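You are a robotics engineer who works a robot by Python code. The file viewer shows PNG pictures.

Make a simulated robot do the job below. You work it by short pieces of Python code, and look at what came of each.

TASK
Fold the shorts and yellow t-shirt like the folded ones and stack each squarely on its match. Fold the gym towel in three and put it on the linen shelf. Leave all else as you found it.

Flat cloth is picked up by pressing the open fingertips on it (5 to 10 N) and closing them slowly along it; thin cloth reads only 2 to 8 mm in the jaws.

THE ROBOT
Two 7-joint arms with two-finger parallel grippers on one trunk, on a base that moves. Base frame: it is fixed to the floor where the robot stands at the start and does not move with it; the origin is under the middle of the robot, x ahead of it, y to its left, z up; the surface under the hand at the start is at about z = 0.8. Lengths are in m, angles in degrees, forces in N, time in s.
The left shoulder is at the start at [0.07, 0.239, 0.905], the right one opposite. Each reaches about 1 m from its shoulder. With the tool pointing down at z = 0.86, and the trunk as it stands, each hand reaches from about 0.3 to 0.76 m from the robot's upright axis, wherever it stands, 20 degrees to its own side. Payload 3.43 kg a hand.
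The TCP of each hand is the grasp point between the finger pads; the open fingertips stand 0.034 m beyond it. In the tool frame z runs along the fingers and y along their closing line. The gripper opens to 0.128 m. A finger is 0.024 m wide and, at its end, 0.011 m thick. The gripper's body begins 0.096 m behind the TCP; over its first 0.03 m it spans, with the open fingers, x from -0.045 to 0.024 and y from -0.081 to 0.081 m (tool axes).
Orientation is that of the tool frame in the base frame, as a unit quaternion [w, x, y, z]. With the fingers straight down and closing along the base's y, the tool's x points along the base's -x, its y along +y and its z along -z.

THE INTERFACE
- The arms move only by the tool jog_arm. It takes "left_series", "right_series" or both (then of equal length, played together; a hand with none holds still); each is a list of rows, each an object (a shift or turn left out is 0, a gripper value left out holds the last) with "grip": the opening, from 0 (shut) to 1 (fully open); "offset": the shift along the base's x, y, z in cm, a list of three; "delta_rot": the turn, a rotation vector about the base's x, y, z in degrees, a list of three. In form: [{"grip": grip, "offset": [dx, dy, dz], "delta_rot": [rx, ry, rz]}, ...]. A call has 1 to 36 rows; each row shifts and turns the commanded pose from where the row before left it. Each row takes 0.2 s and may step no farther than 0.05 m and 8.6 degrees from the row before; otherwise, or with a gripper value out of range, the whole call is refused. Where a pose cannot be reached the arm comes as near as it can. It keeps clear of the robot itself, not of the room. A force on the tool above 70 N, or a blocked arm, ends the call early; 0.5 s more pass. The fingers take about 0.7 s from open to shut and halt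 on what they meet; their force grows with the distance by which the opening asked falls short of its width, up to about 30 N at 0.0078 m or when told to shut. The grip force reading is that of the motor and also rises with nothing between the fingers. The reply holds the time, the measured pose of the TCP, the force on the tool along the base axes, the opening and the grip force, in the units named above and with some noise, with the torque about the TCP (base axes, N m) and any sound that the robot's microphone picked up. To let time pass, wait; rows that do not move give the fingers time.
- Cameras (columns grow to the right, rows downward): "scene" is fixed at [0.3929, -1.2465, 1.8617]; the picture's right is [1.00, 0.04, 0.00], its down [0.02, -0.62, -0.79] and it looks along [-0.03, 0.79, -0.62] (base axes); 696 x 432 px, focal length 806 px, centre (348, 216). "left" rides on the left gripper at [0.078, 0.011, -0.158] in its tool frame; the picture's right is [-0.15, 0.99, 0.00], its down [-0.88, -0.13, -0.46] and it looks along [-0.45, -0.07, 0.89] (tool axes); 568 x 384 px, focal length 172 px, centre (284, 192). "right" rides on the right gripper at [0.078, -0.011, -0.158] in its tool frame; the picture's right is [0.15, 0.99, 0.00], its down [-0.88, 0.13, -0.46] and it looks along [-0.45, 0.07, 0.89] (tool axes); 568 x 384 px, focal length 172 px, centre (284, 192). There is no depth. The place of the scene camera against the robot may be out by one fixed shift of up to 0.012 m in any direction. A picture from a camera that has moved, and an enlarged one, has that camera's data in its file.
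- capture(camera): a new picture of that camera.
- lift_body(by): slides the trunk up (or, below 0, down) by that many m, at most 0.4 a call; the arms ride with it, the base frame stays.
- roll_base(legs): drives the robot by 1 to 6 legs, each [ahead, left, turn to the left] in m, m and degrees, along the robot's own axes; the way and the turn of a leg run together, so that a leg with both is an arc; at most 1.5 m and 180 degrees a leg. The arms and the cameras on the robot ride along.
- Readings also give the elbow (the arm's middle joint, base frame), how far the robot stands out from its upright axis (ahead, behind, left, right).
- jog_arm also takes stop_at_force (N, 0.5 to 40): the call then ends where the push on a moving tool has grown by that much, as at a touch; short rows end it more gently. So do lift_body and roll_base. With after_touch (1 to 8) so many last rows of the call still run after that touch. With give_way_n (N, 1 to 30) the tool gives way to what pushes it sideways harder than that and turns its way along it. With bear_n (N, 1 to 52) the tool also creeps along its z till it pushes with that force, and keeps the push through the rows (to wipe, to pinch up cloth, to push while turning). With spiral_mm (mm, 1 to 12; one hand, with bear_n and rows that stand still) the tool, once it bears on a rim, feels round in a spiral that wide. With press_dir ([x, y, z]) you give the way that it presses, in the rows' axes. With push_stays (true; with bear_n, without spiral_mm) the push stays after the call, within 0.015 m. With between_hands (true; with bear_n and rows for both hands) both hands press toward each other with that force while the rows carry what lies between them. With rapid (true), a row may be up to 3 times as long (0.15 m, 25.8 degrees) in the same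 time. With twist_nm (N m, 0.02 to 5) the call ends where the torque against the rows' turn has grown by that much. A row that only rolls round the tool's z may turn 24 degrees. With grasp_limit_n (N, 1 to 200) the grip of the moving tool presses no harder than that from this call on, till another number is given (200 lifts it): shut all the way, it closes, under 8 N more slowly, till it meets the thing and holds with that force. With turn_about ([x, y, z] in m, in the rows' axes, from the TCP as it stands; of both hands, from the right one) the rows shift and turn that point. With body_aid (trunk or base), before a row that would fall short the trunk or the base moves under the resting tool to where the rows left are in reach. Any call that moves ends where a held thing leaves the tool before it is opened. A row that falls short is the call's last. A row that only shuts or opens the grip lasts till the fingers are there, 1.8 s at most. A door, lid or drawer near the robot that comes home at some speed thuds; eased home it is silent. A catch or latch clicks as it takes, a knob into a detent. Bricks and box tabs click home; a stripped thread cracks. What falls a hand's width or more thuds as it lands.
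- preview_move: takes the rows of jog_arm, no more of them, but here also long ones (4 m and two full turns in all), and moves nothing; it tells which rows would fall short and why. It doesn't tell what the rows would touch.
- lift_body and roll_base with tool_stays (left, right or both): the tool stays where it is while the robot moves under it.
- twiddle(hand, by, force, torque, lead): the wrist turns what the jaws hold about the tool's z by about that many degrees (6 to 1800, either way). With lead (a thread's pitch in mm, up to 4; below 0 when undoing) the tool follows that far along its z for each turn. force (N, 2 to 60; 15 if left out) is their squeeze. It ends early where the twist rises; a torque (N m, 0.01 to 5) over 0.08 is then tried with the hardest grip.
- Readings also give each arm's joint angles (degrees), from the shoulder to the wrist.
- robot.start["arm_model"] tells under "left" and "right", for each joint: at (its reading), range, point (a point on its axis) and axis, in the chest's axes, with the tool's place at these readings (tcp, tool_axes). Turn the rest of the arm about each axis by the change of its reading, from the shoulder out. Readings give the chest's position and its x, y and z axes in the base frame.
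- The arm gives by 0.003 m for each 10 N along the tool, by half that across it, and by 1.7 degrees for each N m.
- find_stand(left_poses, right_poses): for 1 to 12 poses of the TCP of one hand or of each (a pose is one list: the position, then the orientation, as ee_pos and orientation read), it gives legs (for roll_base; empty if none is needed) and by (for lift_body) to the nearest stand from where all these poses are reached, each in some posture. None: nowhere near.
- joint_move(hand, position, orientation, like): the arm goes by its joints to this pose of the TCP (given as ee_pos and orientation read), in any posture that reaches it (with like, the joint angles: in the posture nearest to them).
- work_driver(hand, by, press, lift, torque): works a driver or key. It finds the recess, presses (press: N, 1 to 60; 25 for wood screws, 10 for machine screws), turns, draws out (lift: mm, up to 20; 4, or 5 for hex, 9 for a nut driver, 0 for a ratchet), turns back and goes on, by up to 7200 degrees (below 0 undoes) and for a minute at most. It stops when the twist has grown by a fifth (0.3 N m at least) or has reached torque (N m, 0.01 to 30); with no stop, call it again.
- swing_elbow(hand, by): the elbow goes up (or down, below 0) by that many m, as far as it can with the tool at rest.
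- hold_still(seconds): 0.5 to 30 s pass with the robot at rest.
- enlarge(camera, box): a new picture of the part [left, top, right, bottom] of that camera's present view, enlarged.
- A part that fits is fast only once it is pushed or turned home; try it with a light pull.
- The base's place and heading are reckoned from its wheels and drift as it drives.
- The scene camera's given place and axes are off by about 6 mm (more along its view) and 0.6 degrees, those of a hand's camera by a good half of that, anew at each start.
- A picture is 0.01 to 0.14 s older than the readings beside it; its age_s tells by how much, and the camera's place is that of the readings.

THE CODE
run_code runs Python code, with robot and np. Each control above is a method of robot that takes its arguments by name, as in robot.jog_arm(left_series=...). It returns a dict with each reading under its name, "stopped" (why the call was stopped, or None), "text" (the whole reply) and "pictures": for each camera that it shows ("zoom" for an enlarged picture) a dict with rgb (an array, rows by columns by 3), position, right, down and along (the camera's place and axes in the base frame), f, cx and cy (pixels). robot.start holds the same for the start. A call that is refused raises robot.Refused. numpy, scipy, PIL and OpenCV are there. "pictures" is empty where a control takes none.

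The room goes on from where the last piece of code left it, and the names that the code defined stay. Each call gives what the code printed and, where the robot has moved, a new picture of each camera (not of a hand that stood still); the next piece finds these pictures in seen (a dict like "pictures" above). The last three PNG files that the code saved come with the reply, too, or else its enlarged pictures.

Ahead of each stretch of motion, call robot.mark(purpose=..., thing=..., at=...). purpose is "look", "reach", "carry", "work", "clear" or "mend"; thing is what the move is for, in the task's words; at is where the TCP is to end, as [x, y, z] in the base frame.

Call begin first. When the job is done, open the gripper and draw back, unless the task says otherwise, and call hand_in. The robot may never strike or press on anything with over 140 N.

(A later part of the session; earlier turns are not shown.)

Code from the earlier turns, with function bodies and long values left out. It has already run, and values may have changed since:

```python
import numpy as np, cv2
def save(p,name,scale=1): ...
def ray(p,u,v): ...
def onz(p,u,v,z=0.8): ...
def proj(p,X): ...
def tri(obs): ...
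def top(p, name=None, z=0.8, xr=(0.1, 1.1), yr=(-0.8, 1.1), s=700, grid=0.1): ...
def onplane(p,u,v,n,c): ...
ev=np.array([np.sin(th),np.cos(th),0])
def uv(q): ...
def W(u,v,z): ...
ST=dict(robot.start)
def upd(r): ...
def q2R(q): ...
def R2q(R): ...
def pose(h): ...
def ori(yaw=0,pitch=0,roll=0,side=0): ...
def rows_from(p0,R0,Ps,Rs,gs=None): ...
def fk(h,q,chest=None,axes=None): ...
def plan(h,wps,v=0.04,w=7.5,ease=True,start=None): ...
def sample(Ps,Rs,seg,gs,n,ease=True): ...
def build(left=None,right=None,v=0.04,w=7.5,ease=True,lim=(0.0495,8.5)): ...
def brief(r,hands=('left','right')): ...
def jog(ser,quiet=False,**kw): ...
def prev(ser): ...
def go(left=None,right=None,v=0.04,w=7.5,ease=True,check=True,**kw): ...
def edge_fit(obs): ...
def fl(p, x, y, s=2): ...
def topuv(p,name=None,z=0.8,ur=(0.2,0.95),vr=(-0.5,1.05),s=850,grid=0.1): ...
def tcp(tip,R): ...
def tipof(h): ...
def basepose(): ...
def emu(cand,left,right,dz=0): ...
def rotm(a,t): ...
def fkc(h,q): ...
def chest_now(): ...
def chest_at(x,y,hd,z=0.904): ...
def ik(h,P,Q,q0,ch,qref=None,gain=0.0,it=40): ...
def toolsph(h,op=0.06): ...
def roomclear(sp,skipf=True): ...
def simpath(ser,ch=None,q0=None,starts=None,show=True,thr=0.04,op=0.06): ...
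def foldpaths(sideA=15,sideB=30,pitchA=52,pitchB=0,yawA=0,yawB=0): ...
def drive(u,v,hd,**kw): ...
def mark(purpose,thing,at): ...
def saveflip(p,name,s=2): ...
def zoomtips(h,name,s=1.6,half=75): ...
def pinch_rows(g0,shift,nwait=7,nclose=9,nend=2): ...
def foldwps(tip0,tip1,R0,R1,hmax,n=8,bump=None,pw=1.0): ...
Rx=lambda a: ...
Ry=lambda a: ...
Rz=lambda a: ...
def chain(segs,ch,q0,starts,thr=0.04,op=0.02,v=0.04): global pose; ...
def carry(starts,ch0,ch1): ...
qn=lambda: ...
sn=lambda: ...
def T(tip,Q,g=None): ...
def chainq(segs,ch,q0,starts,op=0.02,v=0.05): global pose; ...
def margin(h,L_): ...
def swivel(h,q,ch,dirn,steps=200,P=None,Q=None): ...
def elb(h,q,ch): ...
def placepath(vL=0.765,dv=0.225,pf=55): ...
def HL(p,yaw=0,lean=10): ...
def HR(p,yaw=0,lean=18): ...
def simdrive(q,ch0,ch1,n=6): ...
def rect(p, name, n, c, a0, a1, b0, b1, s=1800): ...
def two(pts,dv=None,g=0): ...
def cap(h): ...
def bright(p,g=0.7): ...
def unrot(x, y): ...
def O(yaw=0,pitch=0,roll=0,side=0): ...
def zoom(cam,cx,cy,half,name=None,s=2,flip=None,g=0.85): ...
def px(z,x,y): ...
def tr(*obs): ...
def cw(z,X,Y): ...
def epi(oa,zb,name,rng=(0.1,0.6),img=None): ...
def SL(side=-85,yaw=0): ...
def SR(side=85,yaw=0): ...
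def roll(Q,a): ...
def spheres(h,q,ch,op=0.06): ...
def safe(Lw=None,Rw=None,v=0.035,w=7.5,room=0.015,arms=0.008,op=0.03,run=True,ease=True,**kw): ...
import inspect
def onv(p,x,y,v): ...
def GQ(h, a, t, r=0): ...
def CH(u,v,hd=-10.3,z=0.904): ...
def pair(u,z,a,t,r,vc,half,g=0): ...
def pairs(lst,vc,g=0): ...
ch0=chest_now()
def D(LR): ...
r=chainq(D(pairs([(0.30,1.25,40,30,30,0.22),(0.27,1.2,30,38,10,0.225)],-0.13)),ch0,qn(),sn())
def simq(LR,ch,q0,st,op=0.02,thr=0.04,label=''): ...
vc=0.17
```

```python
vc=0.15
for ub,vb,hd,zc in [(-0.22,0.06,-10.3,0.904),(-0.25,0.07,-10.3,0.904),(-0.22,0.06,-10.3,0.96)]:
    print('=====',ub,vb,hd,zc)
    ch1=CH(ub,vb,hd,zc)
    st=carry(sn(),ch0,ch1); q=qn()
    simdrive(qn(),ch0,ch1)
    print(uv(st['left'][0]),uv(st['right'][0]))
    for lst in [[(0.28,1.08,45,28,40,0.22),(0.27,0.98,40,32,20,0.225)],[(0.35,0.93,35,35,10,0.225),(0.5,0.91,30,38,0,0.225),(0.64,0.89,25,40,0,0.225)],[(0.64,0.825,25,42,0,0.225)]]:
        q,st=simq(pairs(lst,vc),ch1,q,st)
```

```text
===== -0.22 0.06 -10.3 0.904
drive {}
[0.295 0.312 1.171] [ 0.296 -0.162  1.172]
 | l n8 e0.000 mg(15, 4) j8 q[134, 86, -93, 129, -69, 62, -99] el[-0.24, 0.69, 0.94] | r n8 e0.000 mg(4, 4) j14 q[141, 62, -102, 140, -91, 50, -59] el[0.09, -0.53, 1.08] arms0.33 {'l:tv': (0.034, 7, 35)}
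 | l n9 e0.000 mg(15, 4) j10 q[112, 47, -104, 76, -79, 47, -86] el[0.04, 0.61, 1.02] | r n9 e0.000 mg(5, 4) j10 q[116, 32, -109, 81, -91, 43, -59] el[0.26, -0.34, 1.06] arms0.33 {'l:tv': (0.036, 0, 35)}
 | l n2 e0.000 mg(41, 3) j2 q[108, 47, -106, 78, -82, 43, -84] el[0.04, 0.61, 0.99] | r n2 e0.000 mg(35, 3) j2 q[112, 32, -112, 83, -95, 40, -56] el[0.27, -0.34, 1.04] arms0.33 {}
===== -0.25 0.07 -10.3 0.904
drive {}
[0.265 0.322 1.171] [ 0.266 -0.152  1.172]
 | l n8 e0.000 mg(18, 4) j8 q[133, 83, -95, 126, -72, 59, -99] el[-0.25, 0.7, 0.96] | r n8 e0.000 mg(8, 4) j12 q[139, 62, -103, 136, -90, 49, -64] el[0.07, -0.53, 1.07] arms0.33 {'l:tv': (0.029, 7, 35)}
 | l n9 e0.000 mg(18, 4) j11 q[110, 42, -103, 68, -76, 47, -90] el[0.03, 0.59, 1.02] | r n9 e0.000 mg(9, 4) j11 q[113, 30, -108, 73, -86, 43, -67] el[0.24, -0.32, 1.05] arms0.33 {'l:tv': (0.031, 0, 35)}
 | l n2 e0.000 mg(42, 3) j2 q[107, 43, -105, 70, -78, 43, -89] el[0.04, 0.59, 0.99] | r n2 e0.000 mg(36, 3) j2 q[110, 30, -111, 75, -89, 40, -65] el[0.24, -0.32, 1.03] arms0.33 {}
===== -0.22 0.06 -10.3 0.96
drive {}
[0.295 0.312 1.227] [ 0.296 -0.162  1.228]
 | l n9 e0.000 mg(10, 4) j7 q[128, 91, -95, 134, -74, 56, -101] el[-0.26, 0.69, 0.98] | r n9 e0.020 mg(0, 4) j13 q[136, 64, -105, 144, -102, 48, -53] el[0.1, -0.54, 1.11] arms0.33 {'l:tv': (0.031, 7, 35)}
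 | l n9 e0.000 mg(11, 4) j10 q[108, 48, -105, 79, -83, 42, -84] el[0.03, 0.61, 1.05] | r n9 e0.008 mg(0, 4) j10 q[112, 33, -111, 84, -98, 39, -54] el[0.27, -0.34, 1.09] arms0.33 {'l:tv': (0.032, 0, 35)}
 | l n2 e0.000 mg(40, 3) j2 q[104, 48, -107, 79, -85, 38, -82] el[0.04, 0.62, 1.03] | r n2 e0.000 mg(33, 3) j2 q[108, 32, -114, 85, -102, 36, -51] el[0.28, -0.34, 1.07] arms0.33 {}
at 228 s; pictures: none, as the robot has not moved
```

```python
vc=0.15
mark('carry','yellow t-shirt',W(0.52,vc,0.94))
drive(-0.25,0.06,-10.3)
upd(robot.lift_body(by=-0.14))
brief(ST) if False else None
print(ST['robot x, y, heading'],ST['chest position'],uv(tipof('left')),uv(tipof('right')),uv(ST['left_elbow']))
Lw,Rw=pairs([(0.265,1.06,45,28,40,0.22),(0.275,0.98,40,32,20,0.224),(0.35,0.945,35,35,10,0.225),(0.52,0.94,30,38,0,0.225)],vc)
simq((Lw,Rw),chest_now(),qn(),sn())
r=safe(Lw,Rw,v=0.028)
```

```text
t 229.8 stopped: None
  left [0.3203, 0.2569, 1.3122] uv [0.269 0.31  1.312] F [0.3, -3.3, -0.9] open 0.0032 gf 12.7 elb [0.08, 0.675, 1.189] q [136.1, 67.2, -84.7, 110.3, -60.6, 58.5, -141.3]
  right [0.2355, -0.2105, 1.3136] uv [ 0.269 -0.165  1.314] F [0.5, 1.6, -3.8] open 0.0035 gf 10.5 elb [-0.137, -0.539, 1.207] q [138.1, 64.4, -87.5, 112.2, -62.9, 54.8, -137.4]
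   trunk travel left (down, up) [-0.526, 0.414];   robot x, y, heading [-0.2336, 0.0959, -10.6];   chest position [-0.2312, 0.1014, 1.0454];   stops so far 1;
base uv [-0.247  0.053  0.   ]
[-0.2336, 0.0959, -10.6] [-0.2314, 0.1008, 0.9058] [0.29  0.284 1.159] [ 0.291 -0.142  1.161] [-0.041  0.679  1.049]
 | l n14 e0.000 mg(18, 4) j8 q[119, 58, -102, 92, -79, 51, -84] el[-0.07, 0.64, 1.02] | r n14 e0.000 mg(8, 4) j14 q[123, 40, -108, 99, -92, 45, -55] el[0.19, -0.41, 1.09] arms0.33 {}
clear: {} arms 0.329 0 ikerr {'left': np.float64(0.0), 'right': np.float64(0.0)}
  end q left [ 119.   58. -102.   92.  -79.   51.  -84.]
  end q right [ 123.   40. -108.   99.  -92.   45.  -55.]
rows 18 margins {'left': (18, 4), 'right': (8, 4)}
t 236.5 stopped: None
  left [0.5588, 0.295, 0.9606] uv [0.497 0.39  0.961] F [0.4, -0.4, -0.3] open 0.0029 gf 11.7 elb [0.162, 0.624, 1.025] q [119.5, 58.3, -101.4, 92.6, -78.7, 51.6, -84.2]
  right [0.4725, -0.1753, 0.9606] uv [ 0.496 -0.088  0.961] F [0.0, -0.6, -2.8] open 0.0032 gf 10.2 elb [0.034, -0.453, 1.085] q [122.8, 40.7, -106.5, 99.4, -93.0, 46.3, -53.7]
   left joints allow a turn about the tool's z of [90.0, -270.0];   right joints allow a turn about the tool's z of [220.0, -110.0];   trunk travel left (down, up) [-0.386, 0.554];   robot x, y, heading [-0.2336, 0.0959, -10.6];   chest position [-0.23, 0.1011, 0.9052];   stops so far 1;
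at 237 s; pictures: scene, right, left
```

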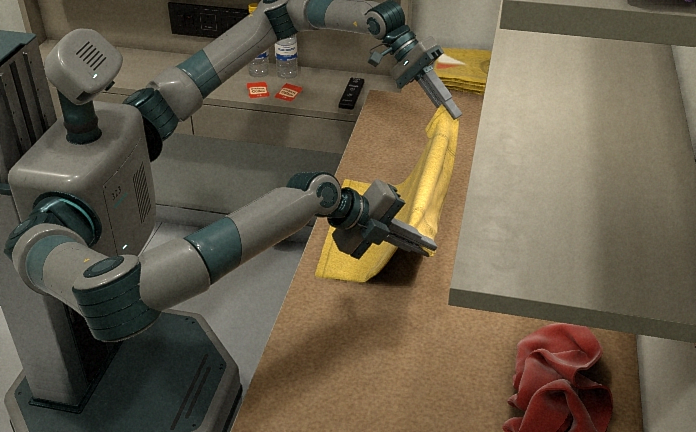

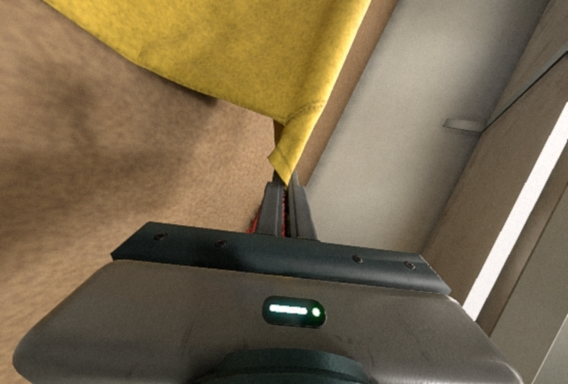

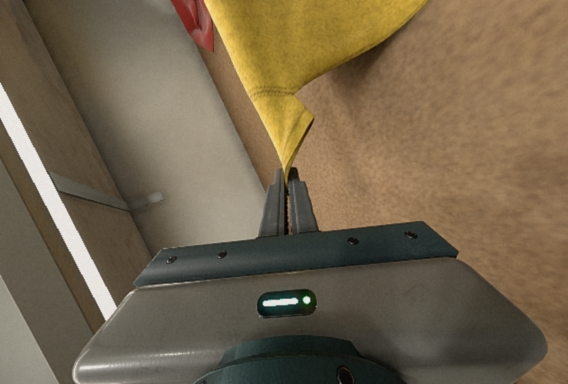

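```python
Z1=zoom('scene',400,200,100,'z1.png',s=2)
Z2=zoom('scene',420,235,45,'z2.png',s=1.5)
Z3=zoom('right',270,110,110,'z3.png',s=1.5)
for (x,y) in [(316,276),(344,181),(364,281)]: print(uv(onz(seen['scene'],x,y,0.803)))
```

```text
[ 0.295 -0.037  0.803]
[0.278 0.284 0.803]
[ 0.389 -0.03   0.803]
at 238 s; pictures: z1.png, z2.png, z3.png
```

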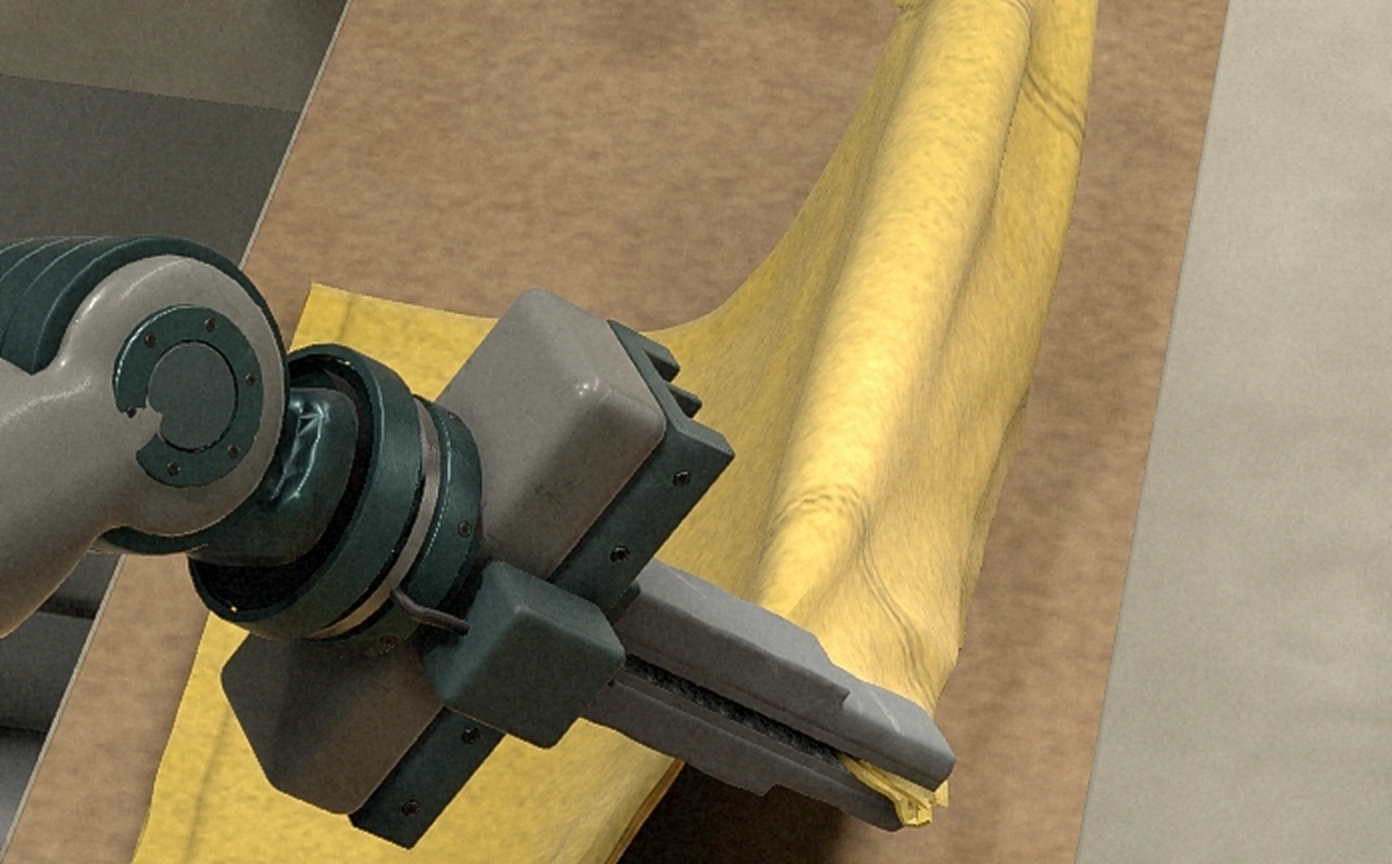

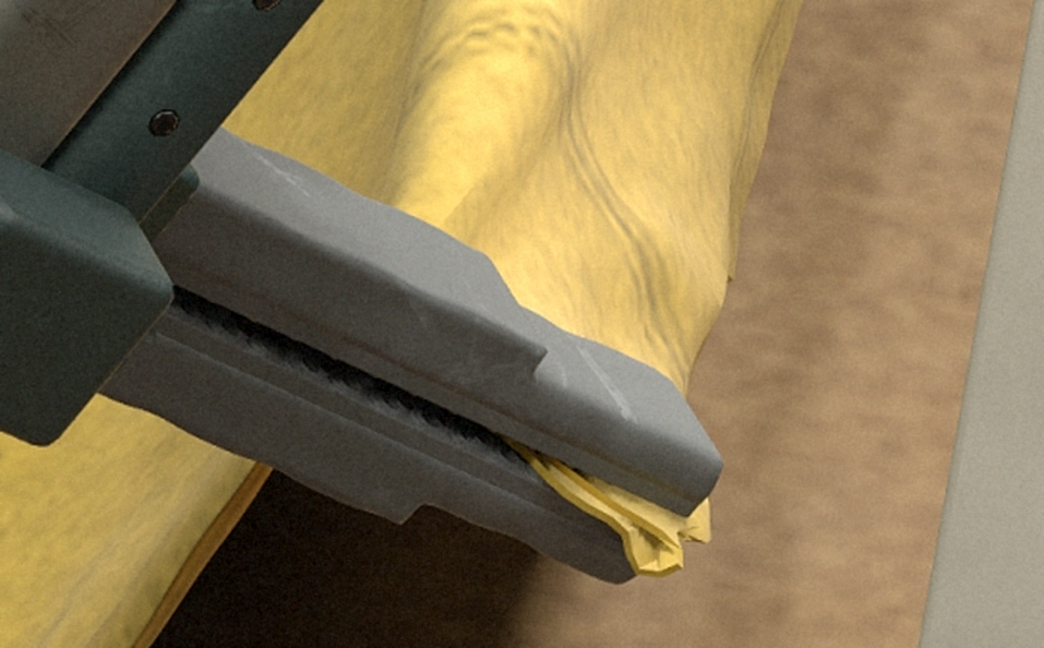

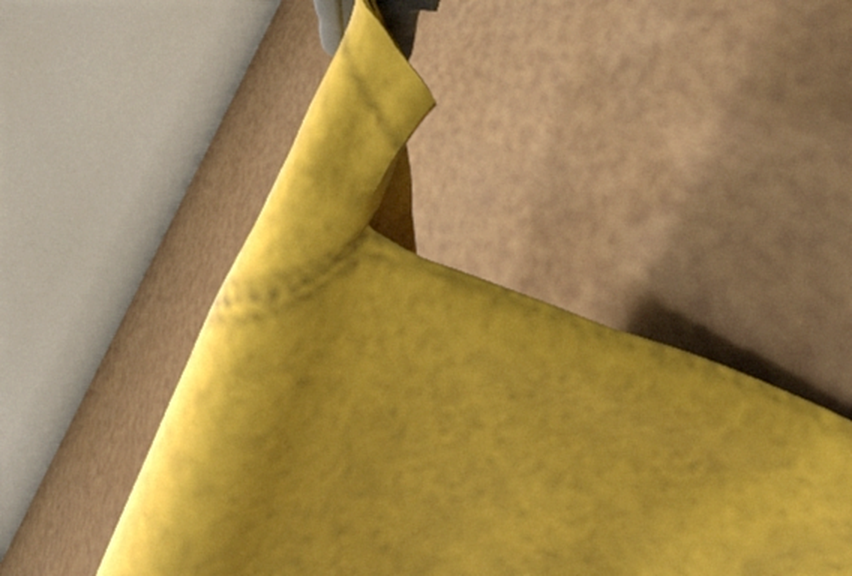

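```python
print('collar silhouette',[onv(Z1,1026/2,420/2,v).round(3) for v in [0.1,0.15,0.2,0.22]])
print('collar R corner',[onv(Z2,732/1.5,279/1.5,v).round(3) for v in [0.05,0.08,0.1]])
print('ridge',onv(Z1,900/2,250/2,0.15))
print('R tip in scene',proj(Z1,tipof('right')), 'obs approx',(930/2,800/2))
Z4=zoom('scene',435,140,60,'z1.png',s=1.5)
Z5=zoom('left',290,110,110,'z3.png',s=1.5)
```

```text
collar silhouette [array([0.525, 0.1  , 0.929]), array([0.522, 0.15 , 0.892]), array([0.518, 0.2  , 0.855]), array([0.517, 0.22 , 0.84 ])]
collar R corner [array([0.517, 0.05 , 0.886]), array([0.514, 0.08 , 0.862]), array([0.513, 0.1  , 0.846])]
ridge [0.482 0.15  0.946]
R tip in scene (array([460.614, 395.253]), np.float64(1.414959961891249)) obs approx (465.0, 400.0)
at 238 s; pictures: z1.png, z3.png
```

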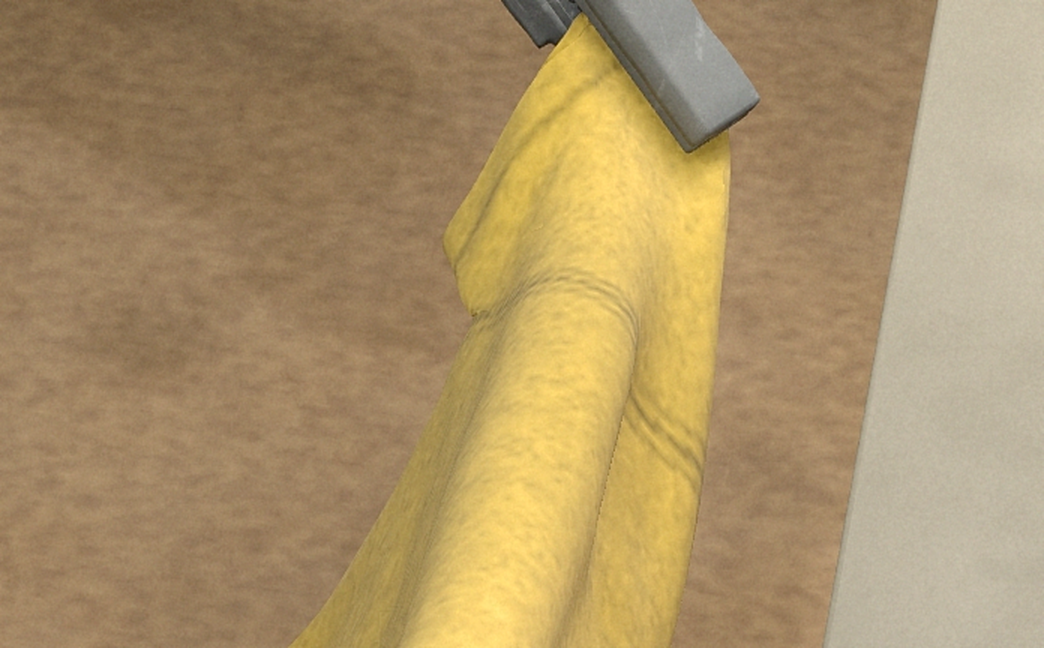

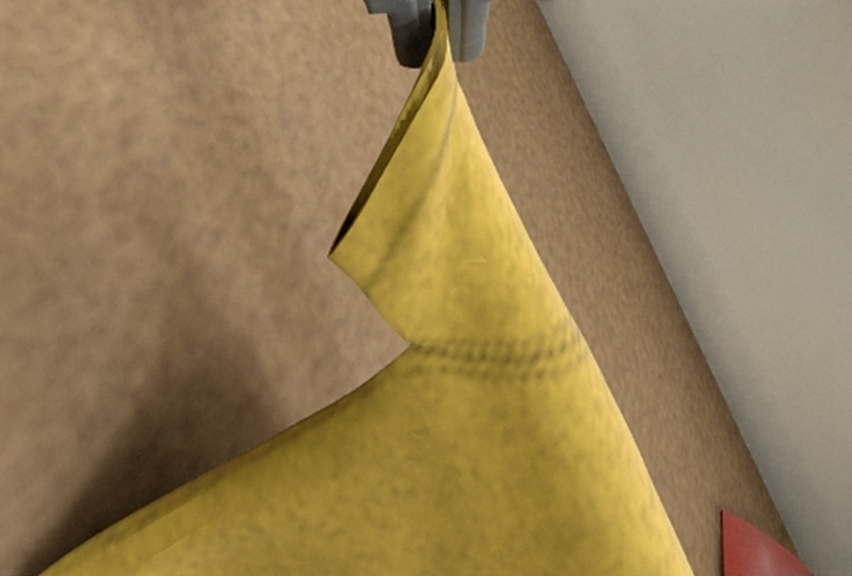

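```python
sc=seen['scene']
for (x,y) in [(516,345),(530,330),(560,323),(505,400),(600,340)]: print(uv(onz(sc,x,y,0.81)).round(3),uv(onz(sc,x,y,0.85)).round(3))
vc=0.15
lst=[(0.60,0.93,28,39,0,0.218),(0.655,0.912,26,40,0,0.21),(0.662,0.885,26,40,0,0.21),(0.645,0.862,26,41,0,0.212),(0.615,0.842,27,42,0,0.219),(0.585,0.824,28,42,0,0.226)]
simq(pairs(lst,vc),chest_now(),qn(),sn(),op=0.03)
print(px(Z5,722,512))
print(uv(onz(seen['left'],*px(Z5,722,512)[1:],0.81)) if len(px(Z5,722,512))==3 else uv(onz(Z5,*px(Z5,722,512),0.81)))
```

```text
[ 0.685 -0.141  0.81 ] [ 0.682 -0.18   0.85 ]
[ 0.707 -0.099  0.81 ] [ 0.703 -0.139  0.85 ]
[ 0.759 -0.07   0.81 ] [ 0.754 -0.111  0.85 ]
[ 0.674 -0.268  0.81 ] [ 0.672 -0.301  0.85 ]
[ 0.829 -0.097  0.81 ] [ 0.821 -0.137  0.85 ]
 | l n7 e0.000 mg(41, 3) j11 q[109, 52, -106, 84, -81, 43, -86] el[-0.01, 0.62, 0.99] | r n7 e0.000 mg(36, 3) j11 q[112, 35, -111, 89, -96, 39, -56] el[0.23, -0.37, 1.04] arms0.33 {}
({'position': array([0.409, 0.321, 1.049]), 'right': array([-0.37 ,  0.511, -0.776]), 'down': array([0.362, 0.849, 0.386]), 'along': array([ 0.856, -0.138, -0.499]), 'f': 443.7, 'cx': 268.5, 'cy': 403.7, 'age_s': 0.038, 'rgb': array([[[ 98,  91,  77],
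        [104,  99,  85],
        [107, 101,  86],
        ...,
        [116,  90,  65],
        [115,  89,  65],
        [112,  88,  63]],

       [[107, 102,  87],
        [108, 103,  87],
        [106, 100,  86],
        ...,
        [117,  93,  68],
        [116,  90,  65],
        [116,  91,  65]],

       [[110, 105,  91],
        [106, 101,  87],
        [104,  98,  85],
        ...,
        [117,  93,  68],
        [116,  92,  67],
        [115,  91,  66]],

       ...,

       [[138, 128, 109],
        [139, 129, 108],
        [139, 129, 107],
        ...,
        [161, 131,  95],
        [161, 129,  94],
        [165, 132,  97]],

       [[141, 128, 109],
        [140, 129, 109],
        [137, 128, 107],
        ...,
        [159, 128,  92],
        [161, 129,  95],
        [165, 133,  98]],

       [[138, 126, 106],
        [137, 127, 106],
        [134, 125, 103],
        ...,
        [161, 128,  94],
        [160, 126,  92],
        [158, 127,  90]]], shape=(384, 568, 3), dtype=uint8), 'flip': True, 's': 1.5}, 86.66666666666669, 42.666666666666686)
[-4.792  5.756  0.81 ]
at 238 s; pictures: none, as the robot has not moved
```

```python
mark('carry','yellow t-shirt',W(0.585,vc,0.824))
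Lw,Rw=pairs(lst,vc)
r=safe(Lw,Rw,v=0.018,room=0.005)
```

```text
clear: {} arms 0.329 0 ikerr {'left': np.float64(0.0), 'right': np.float64(0.0)}
  end q left [ 109.   52. -105.   84.  -81.   43.  -86.]
  end q right [ 112.   35. -111.   89.  -96.   40.  -56.]
rows 16 margins {'left': (42, 3), 'right': (36, 3)}
t 241.4 stopped: None
  left [0.6231, 0.2802, 0.8464] uv [0.563 0.387 0.846] F [0.9, 0.3, 0.8] open 0.0029 gf 11.4 elb [0.206, 0.588, 0.993] q [109.5, 52.3, -105.5, 84.7, -82.3, 42.9, -84.7]
  right [0.5384, -0.1874, 0.8465] uv [ 0.563 -0.088  0.847] F [0.5, -0.6, -2.3] open 0.0032 gf 10.2 elb [0.087, -0.429, 1.037] q [112.8, 35.4, -111.0, 89.9, -97.3, 39.6, -54.7]
   left joints allow a turn about the tool's z of [80.0, -280.0];   right joints allow a turn about the tool's z of [230.0, -110.0];   trunk travel left (down, up) [-0.386, 0.554];   robot x, y, heading [-0.2336, 0.0959, -10.6];   chest position [-0.2294, 0.1009, 0.9055];   stops so far 1;
at 241 s; pictures: scene, right, left
```

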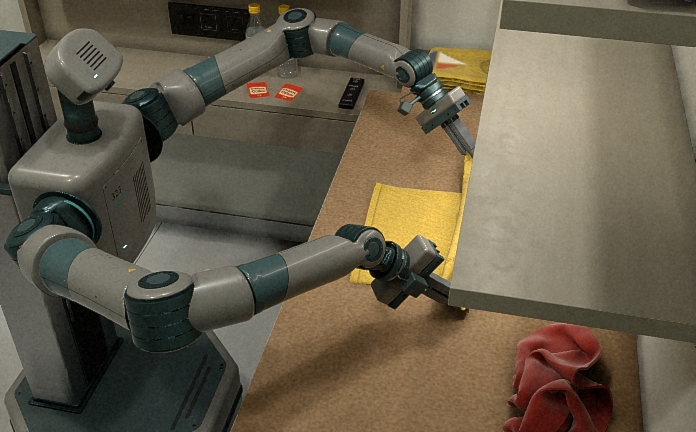

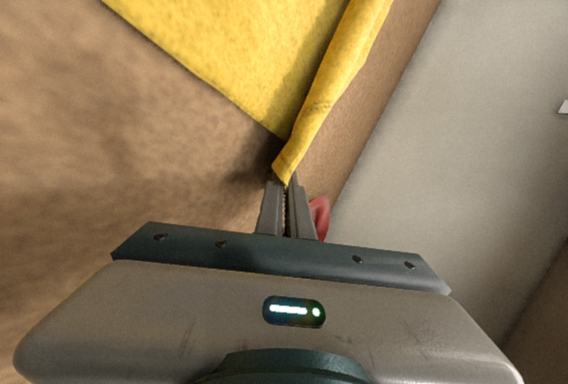

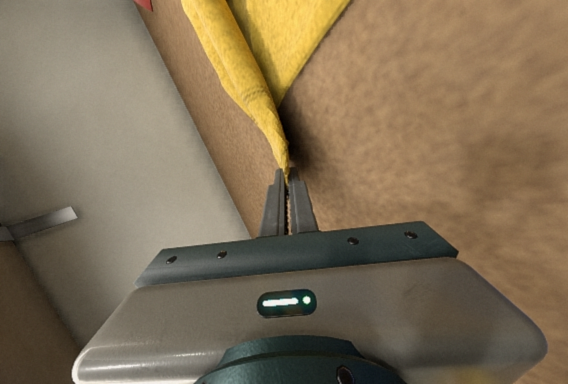

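```python
Z1=zoom('scene',430,230,100,'z1.png',s=1.8)
Z2=zoom('right',325,90,110,'z2.png',s=2,flip=False)
Z3=zoom('left',250,90,110,'z3.png',s=2,flip=False)
sc=seen['scene']
for (x,y) in [(351,281),(376,183)]: print(uv(onz(sc,x,y,0.803)))
for h in ['left','right']: print(uv(seen[h]['position']))
```

```text
[ 0.365 -0.036  0.803]
[0.35  0.292 0.803]
[0.416 0.377 0.943]
[ 0.415 -0.079  0.944]
at 243 s; pictures: z1.png, z2.png, z3.png
```

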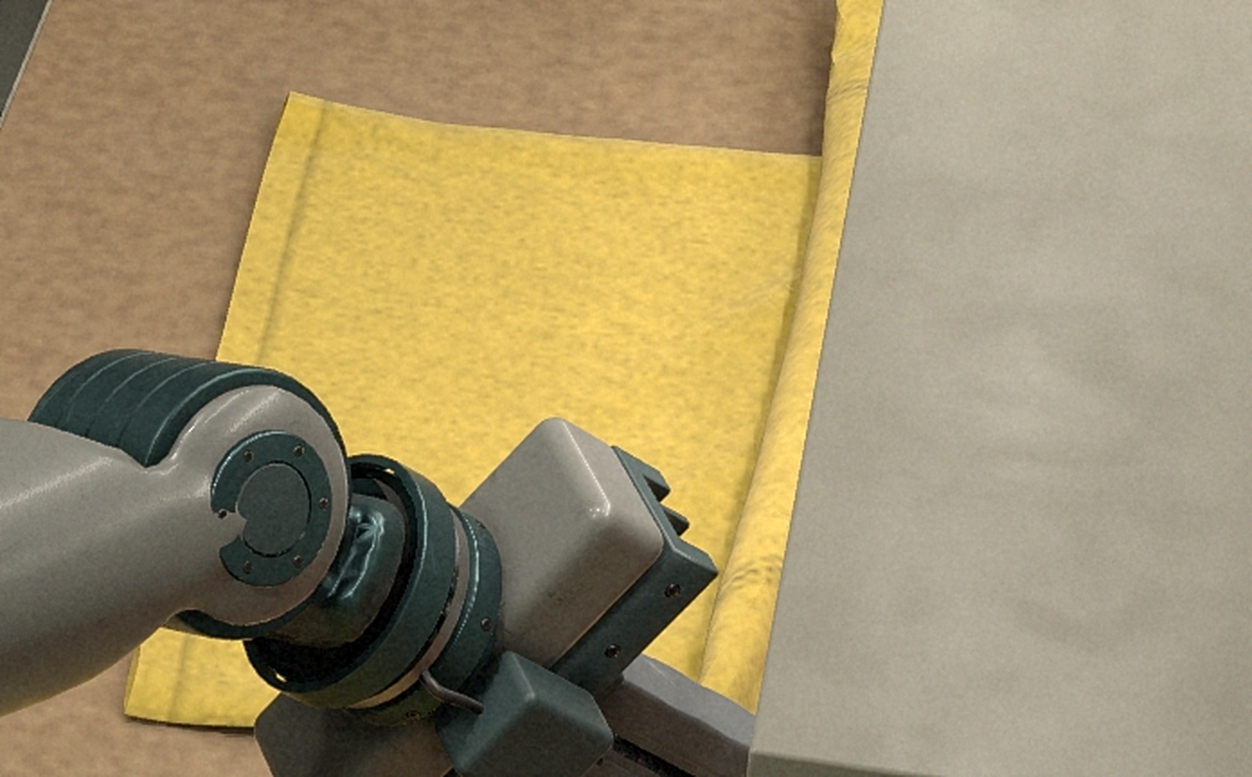

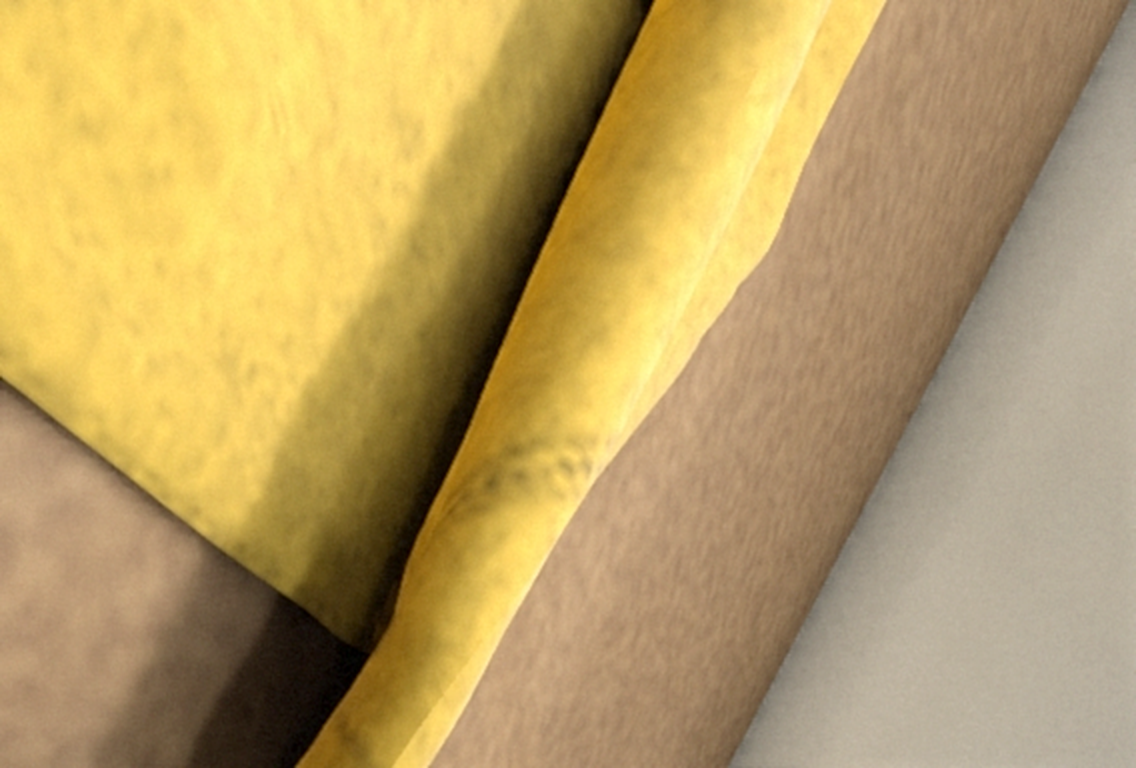

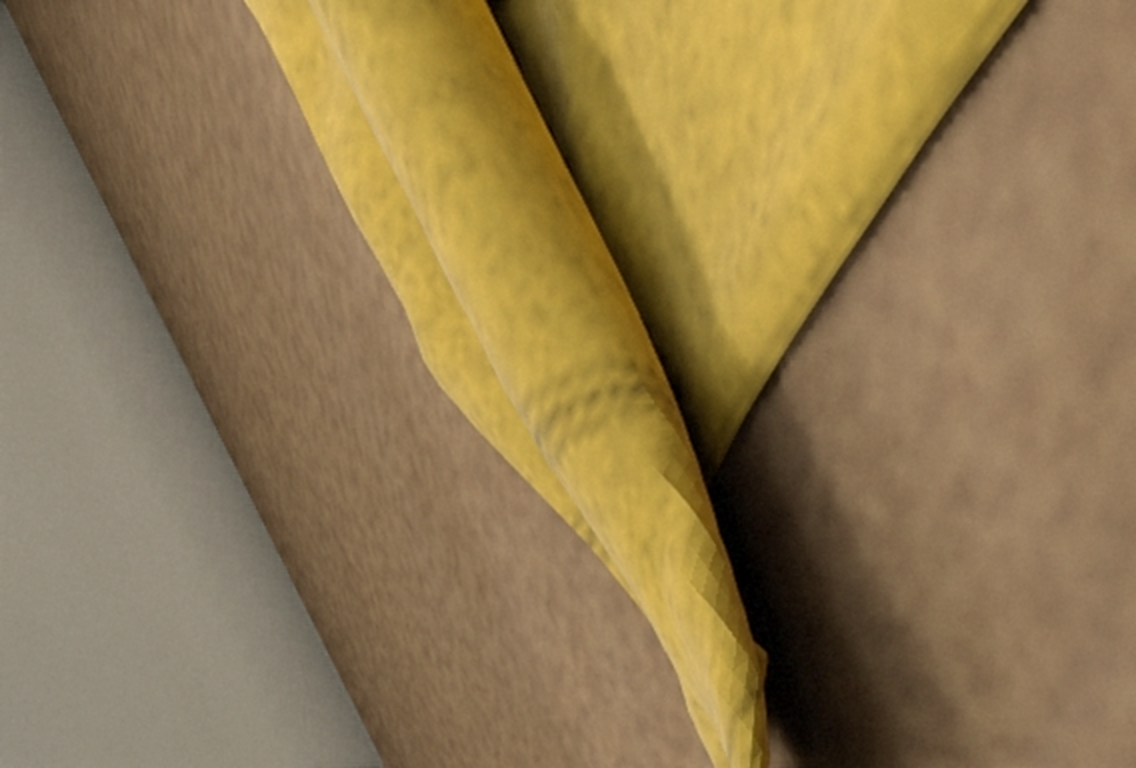

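```python
for Z,pts in [(Z2,[(885,5),(775,245),(700,340),(610,460)]),(Z3,[(245,3),(405,305),(425,362),(520,460),(640,610)])]:
    for (x,y) in pts: print((x,y),uv(onz(Z,x/2,y/2,0.806)).round(3),uv(onz(Z,x/2,y/2,0.82)).round(3))
print('side edges',uv(onz(Z2,0,378/2,0.803)),uv(onz(Z2,368/2,652/2,0.803)),uv(onz(Z3,1027/2,0,0.803)),uv(onz(Z3,712/2,470/2,0.803)))
print(tr((Z2,775,245),(Z3,245,3)))
```

```text
(885, 5) [0.672 0.221 0.806] [0.646 0.19  0.82 ]
(775, 245) [0.677 0.148 0.806] [0.651 0.125 0.82 ]
(700, 340) [0.661 0.103 0.806] [0.636 0.085 0.82 ]
(610, 460) [0.645 0.054 0.806] [0.621 0.04  0.82 ]
(245, 3) [0.655 0.098 0.806] [0.631 0.126 0.82 ]
(405, 305) [0.649 0.195 0.806] [0.625 0.213 0.82 ]
(425, 362) [0.653 0.209 0.806] [0.629 0.226 0.82 ]
(520, 460) [0.63  0.256 0.806] [0.608 0.268 0.82 ]
(640, 610) [0.609 0.311 0.806] [0.589 0.318 0.82 ]
side edges [ 0.483 -0.04   0.803] [ 0.587 -0.035  0.803] [0.472 0.293 0.803] [0.565 0.301 0.803]
(array([0.64 , 0.118, 0.82 ]), array([0.005, 0.005]))
at 243 s; pictures: none, as the robot has not moved
```

```python
print(pinch_rows(0.3,np.array([0,0.02,0]),nwait=2,nclose=3,nend=1))
for kw in [dict(),dict(side=10),dict(pitch=10),dict(yaw=10)]:
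    M=O(**kw).as_matrix(); print(kw,[uv(M[:,i]).round(2).tolist() for i in range(3)])
print(uv(np.array([1,0,0])))
# hem corner positions from the zoom
print(uv(onz(Z1,124/1.8,716/1.8,0.804)),uv(onz(Z1,290/1.8,93/1.8,0.804)),uv(onz(Z1,253/1.8,728/1.8,0.804)),uv(onz(Z1,440/1.8,123/1.8,0.804)),uv(onz(Z1,820/1.8,157/1.8,0.804)))
```

```text
[{'offset': [0, 0, 0]}, {'offset': [0, 0, 0]}, {'offset': [0.0, 0.6666666666666666, 0.0], 'grip': 0.2}, {'offset': [0.0, 0.6666666666666666, 0.0], 'grip': 0.1}, {'offset': [0.0, 0.6666666666666666, 0.0], 'grip': 0.0}, {'offset': [0, 0, 0], 'grip': 0.0}]
{} [[-1.0, 0.0, 0.0], [0.0, 1.0, 0.0], [0.0, 0.0, -1.0]]
{'side': 10} [[-1.0, 0.0, 0.0], [-0.0, 0.98, 0.17], [0.0, 0.17, -0.98]]
{'pitch': 10} [[-0.98, 0.0, -0.17], [0.0, 1.0, 0.0], [0.17, 0.0, -0.98]]
{'yaw': 10} [[-0.98, -0.17, 0.0], [-0.17, 0.98, 0.0], [0.0, 0.0, -1.0]]
[0.984 0.179 0.   ]
[ 0.364 -0.041  0.804] [0.351 0.292 0.804] [ 0.403 -0.037  0.804] [0.406 0.286 0.804] [0.54  0.295 0.804]
at 243 s; pictures: none, as the robot has not moved
```

```python
Lw,Rw=pairs([(0.585,0.826,28,42,0,0.226)],vc,g=0.2)
L2,R2=pairs([(0.575,0.836,28,42,0,0.262)],vc,g=0.2)
L3,R3=pairs([(0.52,0.90,24,52,0,0.27)],vc,g=0.25)
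gL=W(0.367,0.278,0.86);gR=W(0.380,-0.027,0.86)
L3+=[T(W(0.42,0.32,0.905),O(yaw=15,side=-14,pitch=8),0.31),T(gL,O(side=-5),0.31)]
R3+=[T(W(0.43,-0.06,0.905),O(yaw=-15,side=14,pitch=8),0.31),T(gR,O(side=5),0.31)]
simq((Lw+L2+L3,Rw+R2+R3),chest_now(),qn(),sn(),op=0.04)
mark('clear','yellow t-shirt',W(0.575,vc,0.836))
jog({'left_series':[{'grip':0.2,'offset':[0,0,0.2]},{'grip':0.2}],'right_series':[{'grip':0.2,'offset':[0,0,0.2]},{'grip':0.2}]},quiet=True)
r=safe(L2+L3[:1],R2+R3[:1],v=0.025,room=0.003,run=False)
```

```text
| l n16 e0.000 mg(23, 6) j9 q[121, 39, -104, 91, -63, 92, -129] el[0.03, 0.56, 1.08] | r n16 e0.000 mg(27, 6) j9 q[119, 23, -103, 84, -61, 88, -122] el[0.23, -0.28, 1.1] arms0.17 {}
clear: {} arms 0.329 5 ikerr {'left': np.float64(0.0), 'right': np.float64(0.0)}
  end q left [ 121.   54. -106.   85.  -77.   63.  -83.]
  end q right [ 123.   38. -110.   92.  -82.   57.  -60.]
rows 6 margins {'left': (41, 3), 'right': (36, 3)}
at 244 s; pictures: scene, right, left
```

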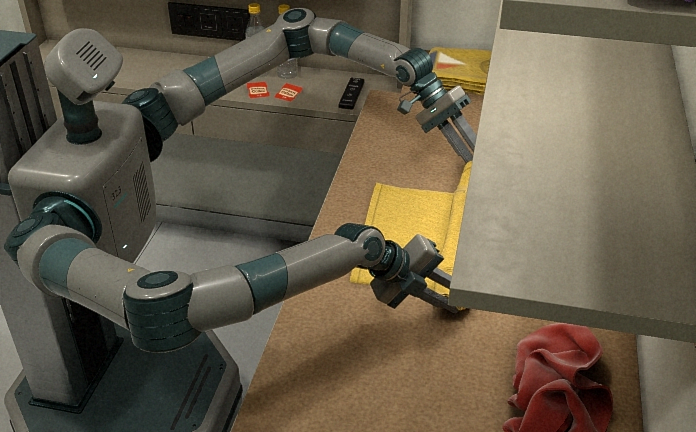

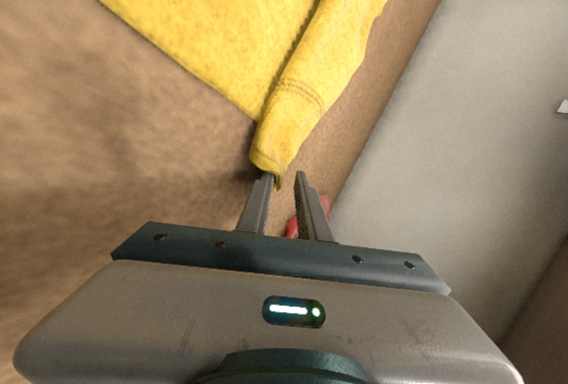

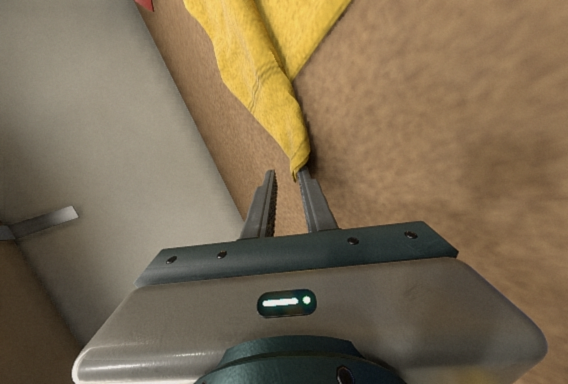

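```python
print(ST['time_s'],uv(tipof('left')),uv(tipof('right')),ST['left_opening'])
mark('reach','yellow t-shirt',W(0.374,0.125,0.86))
r=safe(L2+L3,R2+R3,v=0.035,room=0.003)
```

```text
243.6 [0.585 0.376 0.826] [ 0.585 -0.077  0.826] 0.0259
clear: {} arms 0.167 14 ikerr {'left': np.float64(0.0), 'right': np.float64(0.0)}
  end q left [ 121.   39. -104.   91.  -63.   92. -129.]
  end q right [ 119.   23. -103.   84.  -61.   88. -122.]
rows 15 margins {'left': (23, 6), 'right': (27, 6)}
t 247.2 stopped: None
  left [0.4113, 0.2104, 0.8942] uv [0.367 0.281 0.894] F [0.7, 0.3, 0.1] open 0.039 gf 0.1 elb [0.2241, 0.51, 1.081] q [121.2, 39.2, -103.2, 91.5, -63.0, 92.2, -128.9]
  right [0.3689, -0.097, 0.8939] uv [ 0.38  -0.029  0.894] F [0.2, -0.4, -0.5] open 0.0394 gf 0.1 elb [0.117, -0.351, 1.097] q [119.1, 23.4, -101.3, 84.5, -61.0, 88.7, -121.4]
   left joints allow a turn about the tool's z of [40.0, -320.0];   right joints allow a turn about the tool's z of [320.0, -50.0];   trunk travel left (down, up) [-0.386, 0.554];   robot x, y, heading [-0.2336, 0.0959, -10.6];   chest position [-0.2297, 0.1009, 0.9046];   stops so far 1;
at 247 s; pictures: scene, right, left
```

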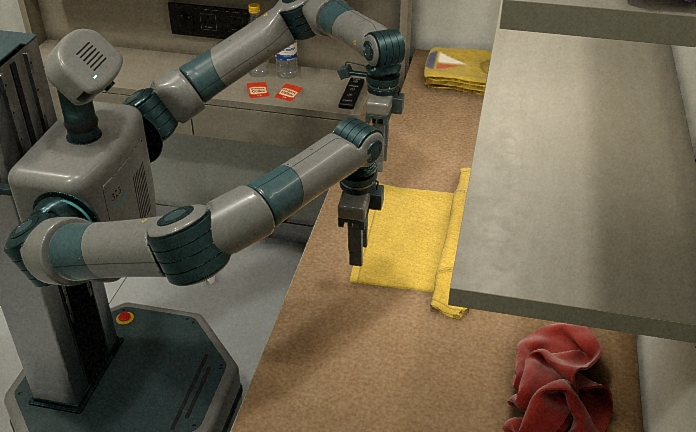

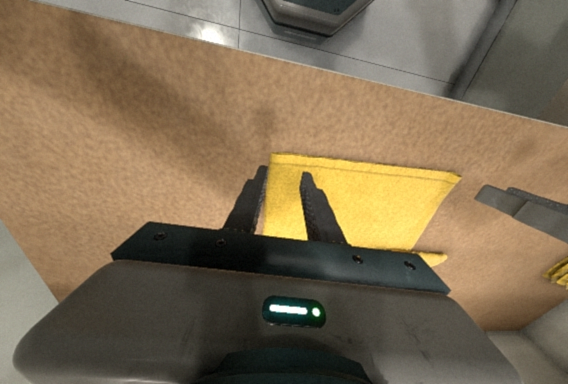

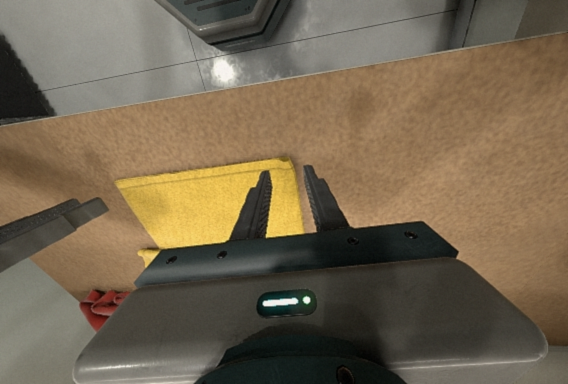

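```python
Z1=zoom('scene',430,250,90,'z1.png',s=1.6)
Z2=zoom('right',285,175,50,'z2.png',s=1.5)
Z3=zoom('left',285,175,50,'z3.png',s=1.5)
pr=cap('right');pl=cap('left')
print('R cam',uv(onz(pr,272,153.5,0.803)),uv(onz(pr,461,177,0.803)),uv(onz(pr,265,230,0.803)))
print('L cam',uv(onz(pl,116,181,0.803)),uv(onz(pl,290,160,0.803)),uv(onz(pl,303,230,0.803)))
```

```text
R cam [ 0.369 -0.041  0.803] [0.368 0.292 0.803] [ 0.511 -0.036  0.803]
L cam [ 0.365 -0.026  0.803] [0.365 0.282 0.803] [0.499 0.288 0.803]
at 247 s; pictures: z1.png, z2.png, z3.png
```

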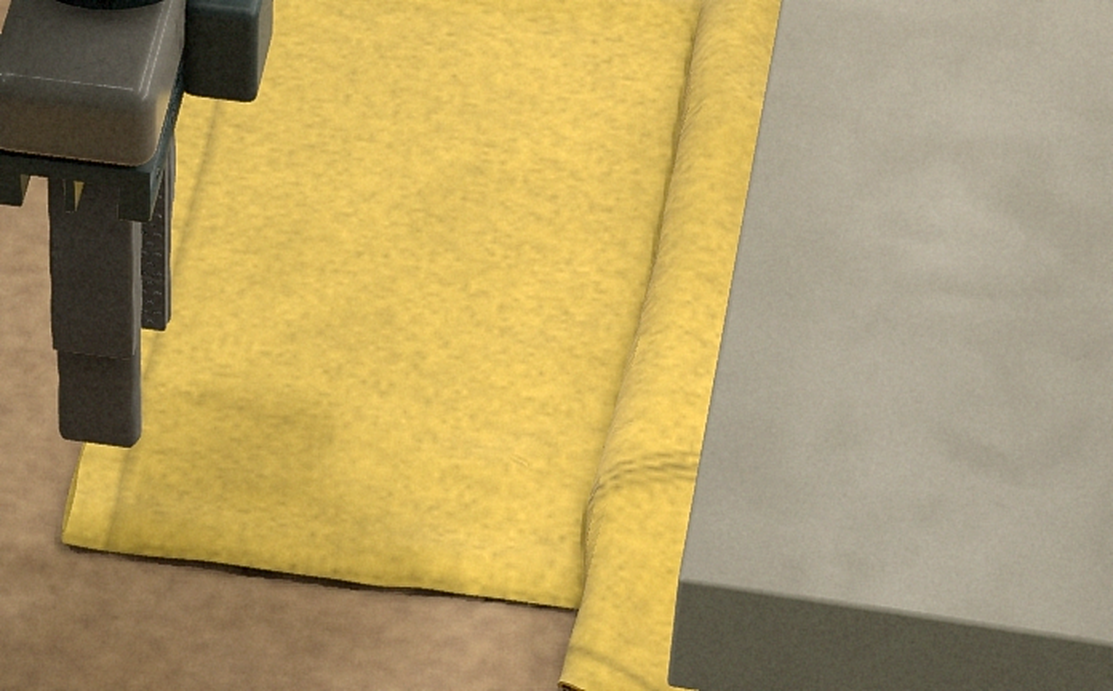

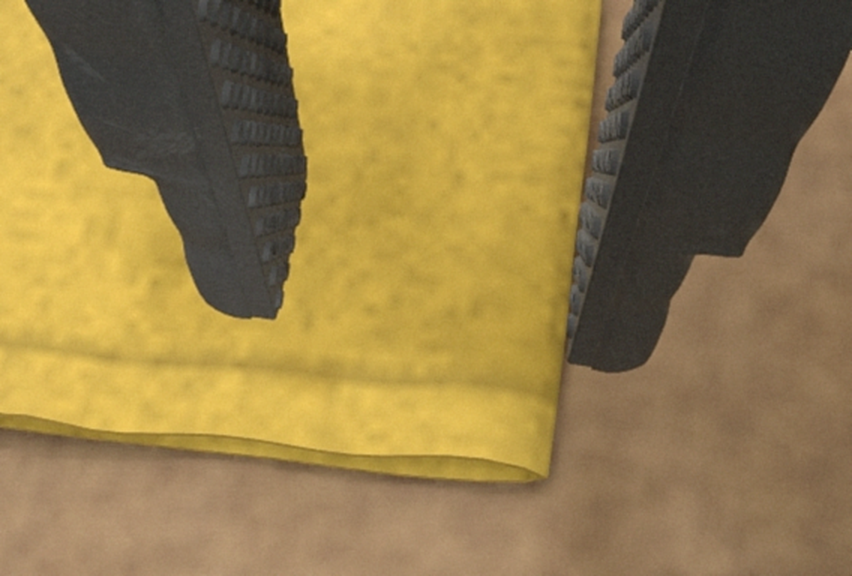

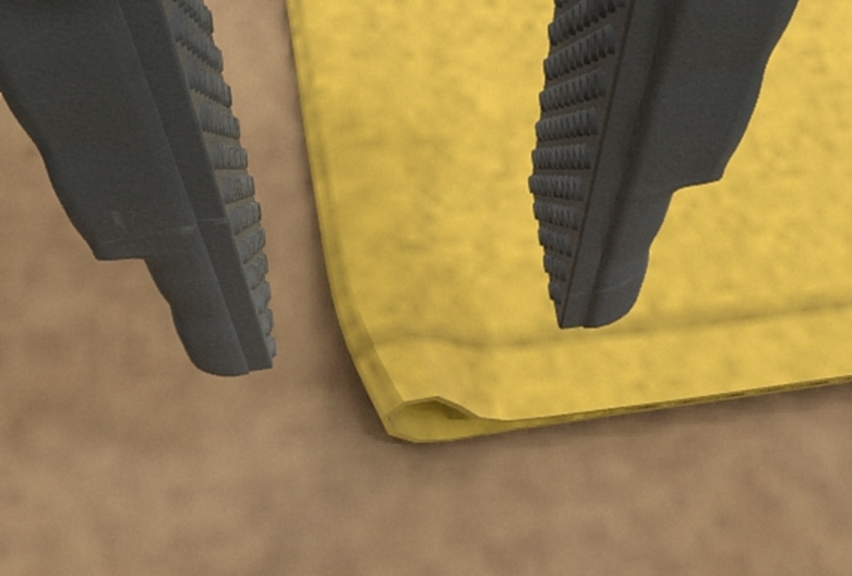

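```python
mark('reach','yellow t-shirt',W(0.38,0.125,0.83))
r=safe([T(W(0.378,0.276,0.811),O(side=-5),0.31)],[T(W(0.384,-0.027,0.811),O(side=5),0.31)],v=0.025,room=-0.01)
r=jog({'left_series':pinch_rows(0.31,-0.016*ev,nwait=6),'right_series':pinch_rows(0.31,0.016*ev,nwait=6)},bear_n=7,press_dir=[0,0,-1])
print(uv(tipof('left')),uv(tipof('right')))
Z2=zoom('right',285,175,50,'z2.png',s=1.5)
Z3=zoom('left',285,175,50,'z3.png',s=1.5)
```

```text
clear: {} arms 0.164 3 ikerr {'left': np.float64(0.0), 'right': np.float64(0.0)}
  end q left [ 117.   39. -105.   92.  -66.   88. -129.]
  end q right [ 115.   24. -103.   87.  -64.   85. -120.]
rows 4 margins {'left': (24, 6), 'right': (27, 6)}
t 248.6 stopped: None
  left [0.4217, 0.2068, 0.8451] uv [0.378 0.279 0.845] F [-0.5, 1.0, 0.3] open 0.039 gf 0.0 elb [0.236, 0.509, 1.058] q [116.9, 39.4, -104.3, 92.9, -66.4, 88.4, -128.6]
  right [0.372, -0.0982, 0.8447] uv [ 0.384 -0.03   0.845] F [0.2, 0.0, -0.1] open 0.0394 gf 0.0 elb [0.125, -0.357, 1.078] q [116.1, 23.9, -103.8, 87.7, -63.8, 84.3, -119.8]
   left joints allow a turn about the tool's z of [40.0, -320.0];   right joints allow a turn about the tool's z of [310.0, -50.0];   trunk travel left (down, up) [-0.386, 0.554];   robot x, y, heading [-0.2336, 0.0959, -10.6];   chest position [-0.2296, 0.1009, 0.9063];   stops so far 1;
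t 252.1 stopped: None
  left [0.419, 0.1925, 0.8357] uv [0.378 0.264 0.836] F [0.2, 4.5, 7.6] open 0.0032 gf 7.2 elb [0.242, 0.499, 1.054] q [115.7, 38.1, -103.9, 93.3, -67.1, 87.5, -127.0]
  right [0.3749, -0.084, 0.8355] uv [ 0.384 -0.016  0.836] F [0.9, -3.7, 7.4] open 0.0042 gf 10.7 elb [0.133, -0.3471, 1.073] q [115.1, 22.4, -103.5, 87.5, -64.7, 83.5, -118.2]
   left joints allow a turn about the tool's z of [50.0, -320.0];   right joints allow a turn about the tool's z of [310.0, -50.0];   trunk travel left (down, up) [-0.386, 0.554];   robot x, y, heading [-0.2336, 0.0959, -10.6];   chest position [-0.2306, 0.101, 0.9063];   stops so far 1;
[0.378 0.261 0.802] [ 0.384 -0.013  0.802]
at 252 s; pictures: scene, right, left, z2.png, z3.png
```

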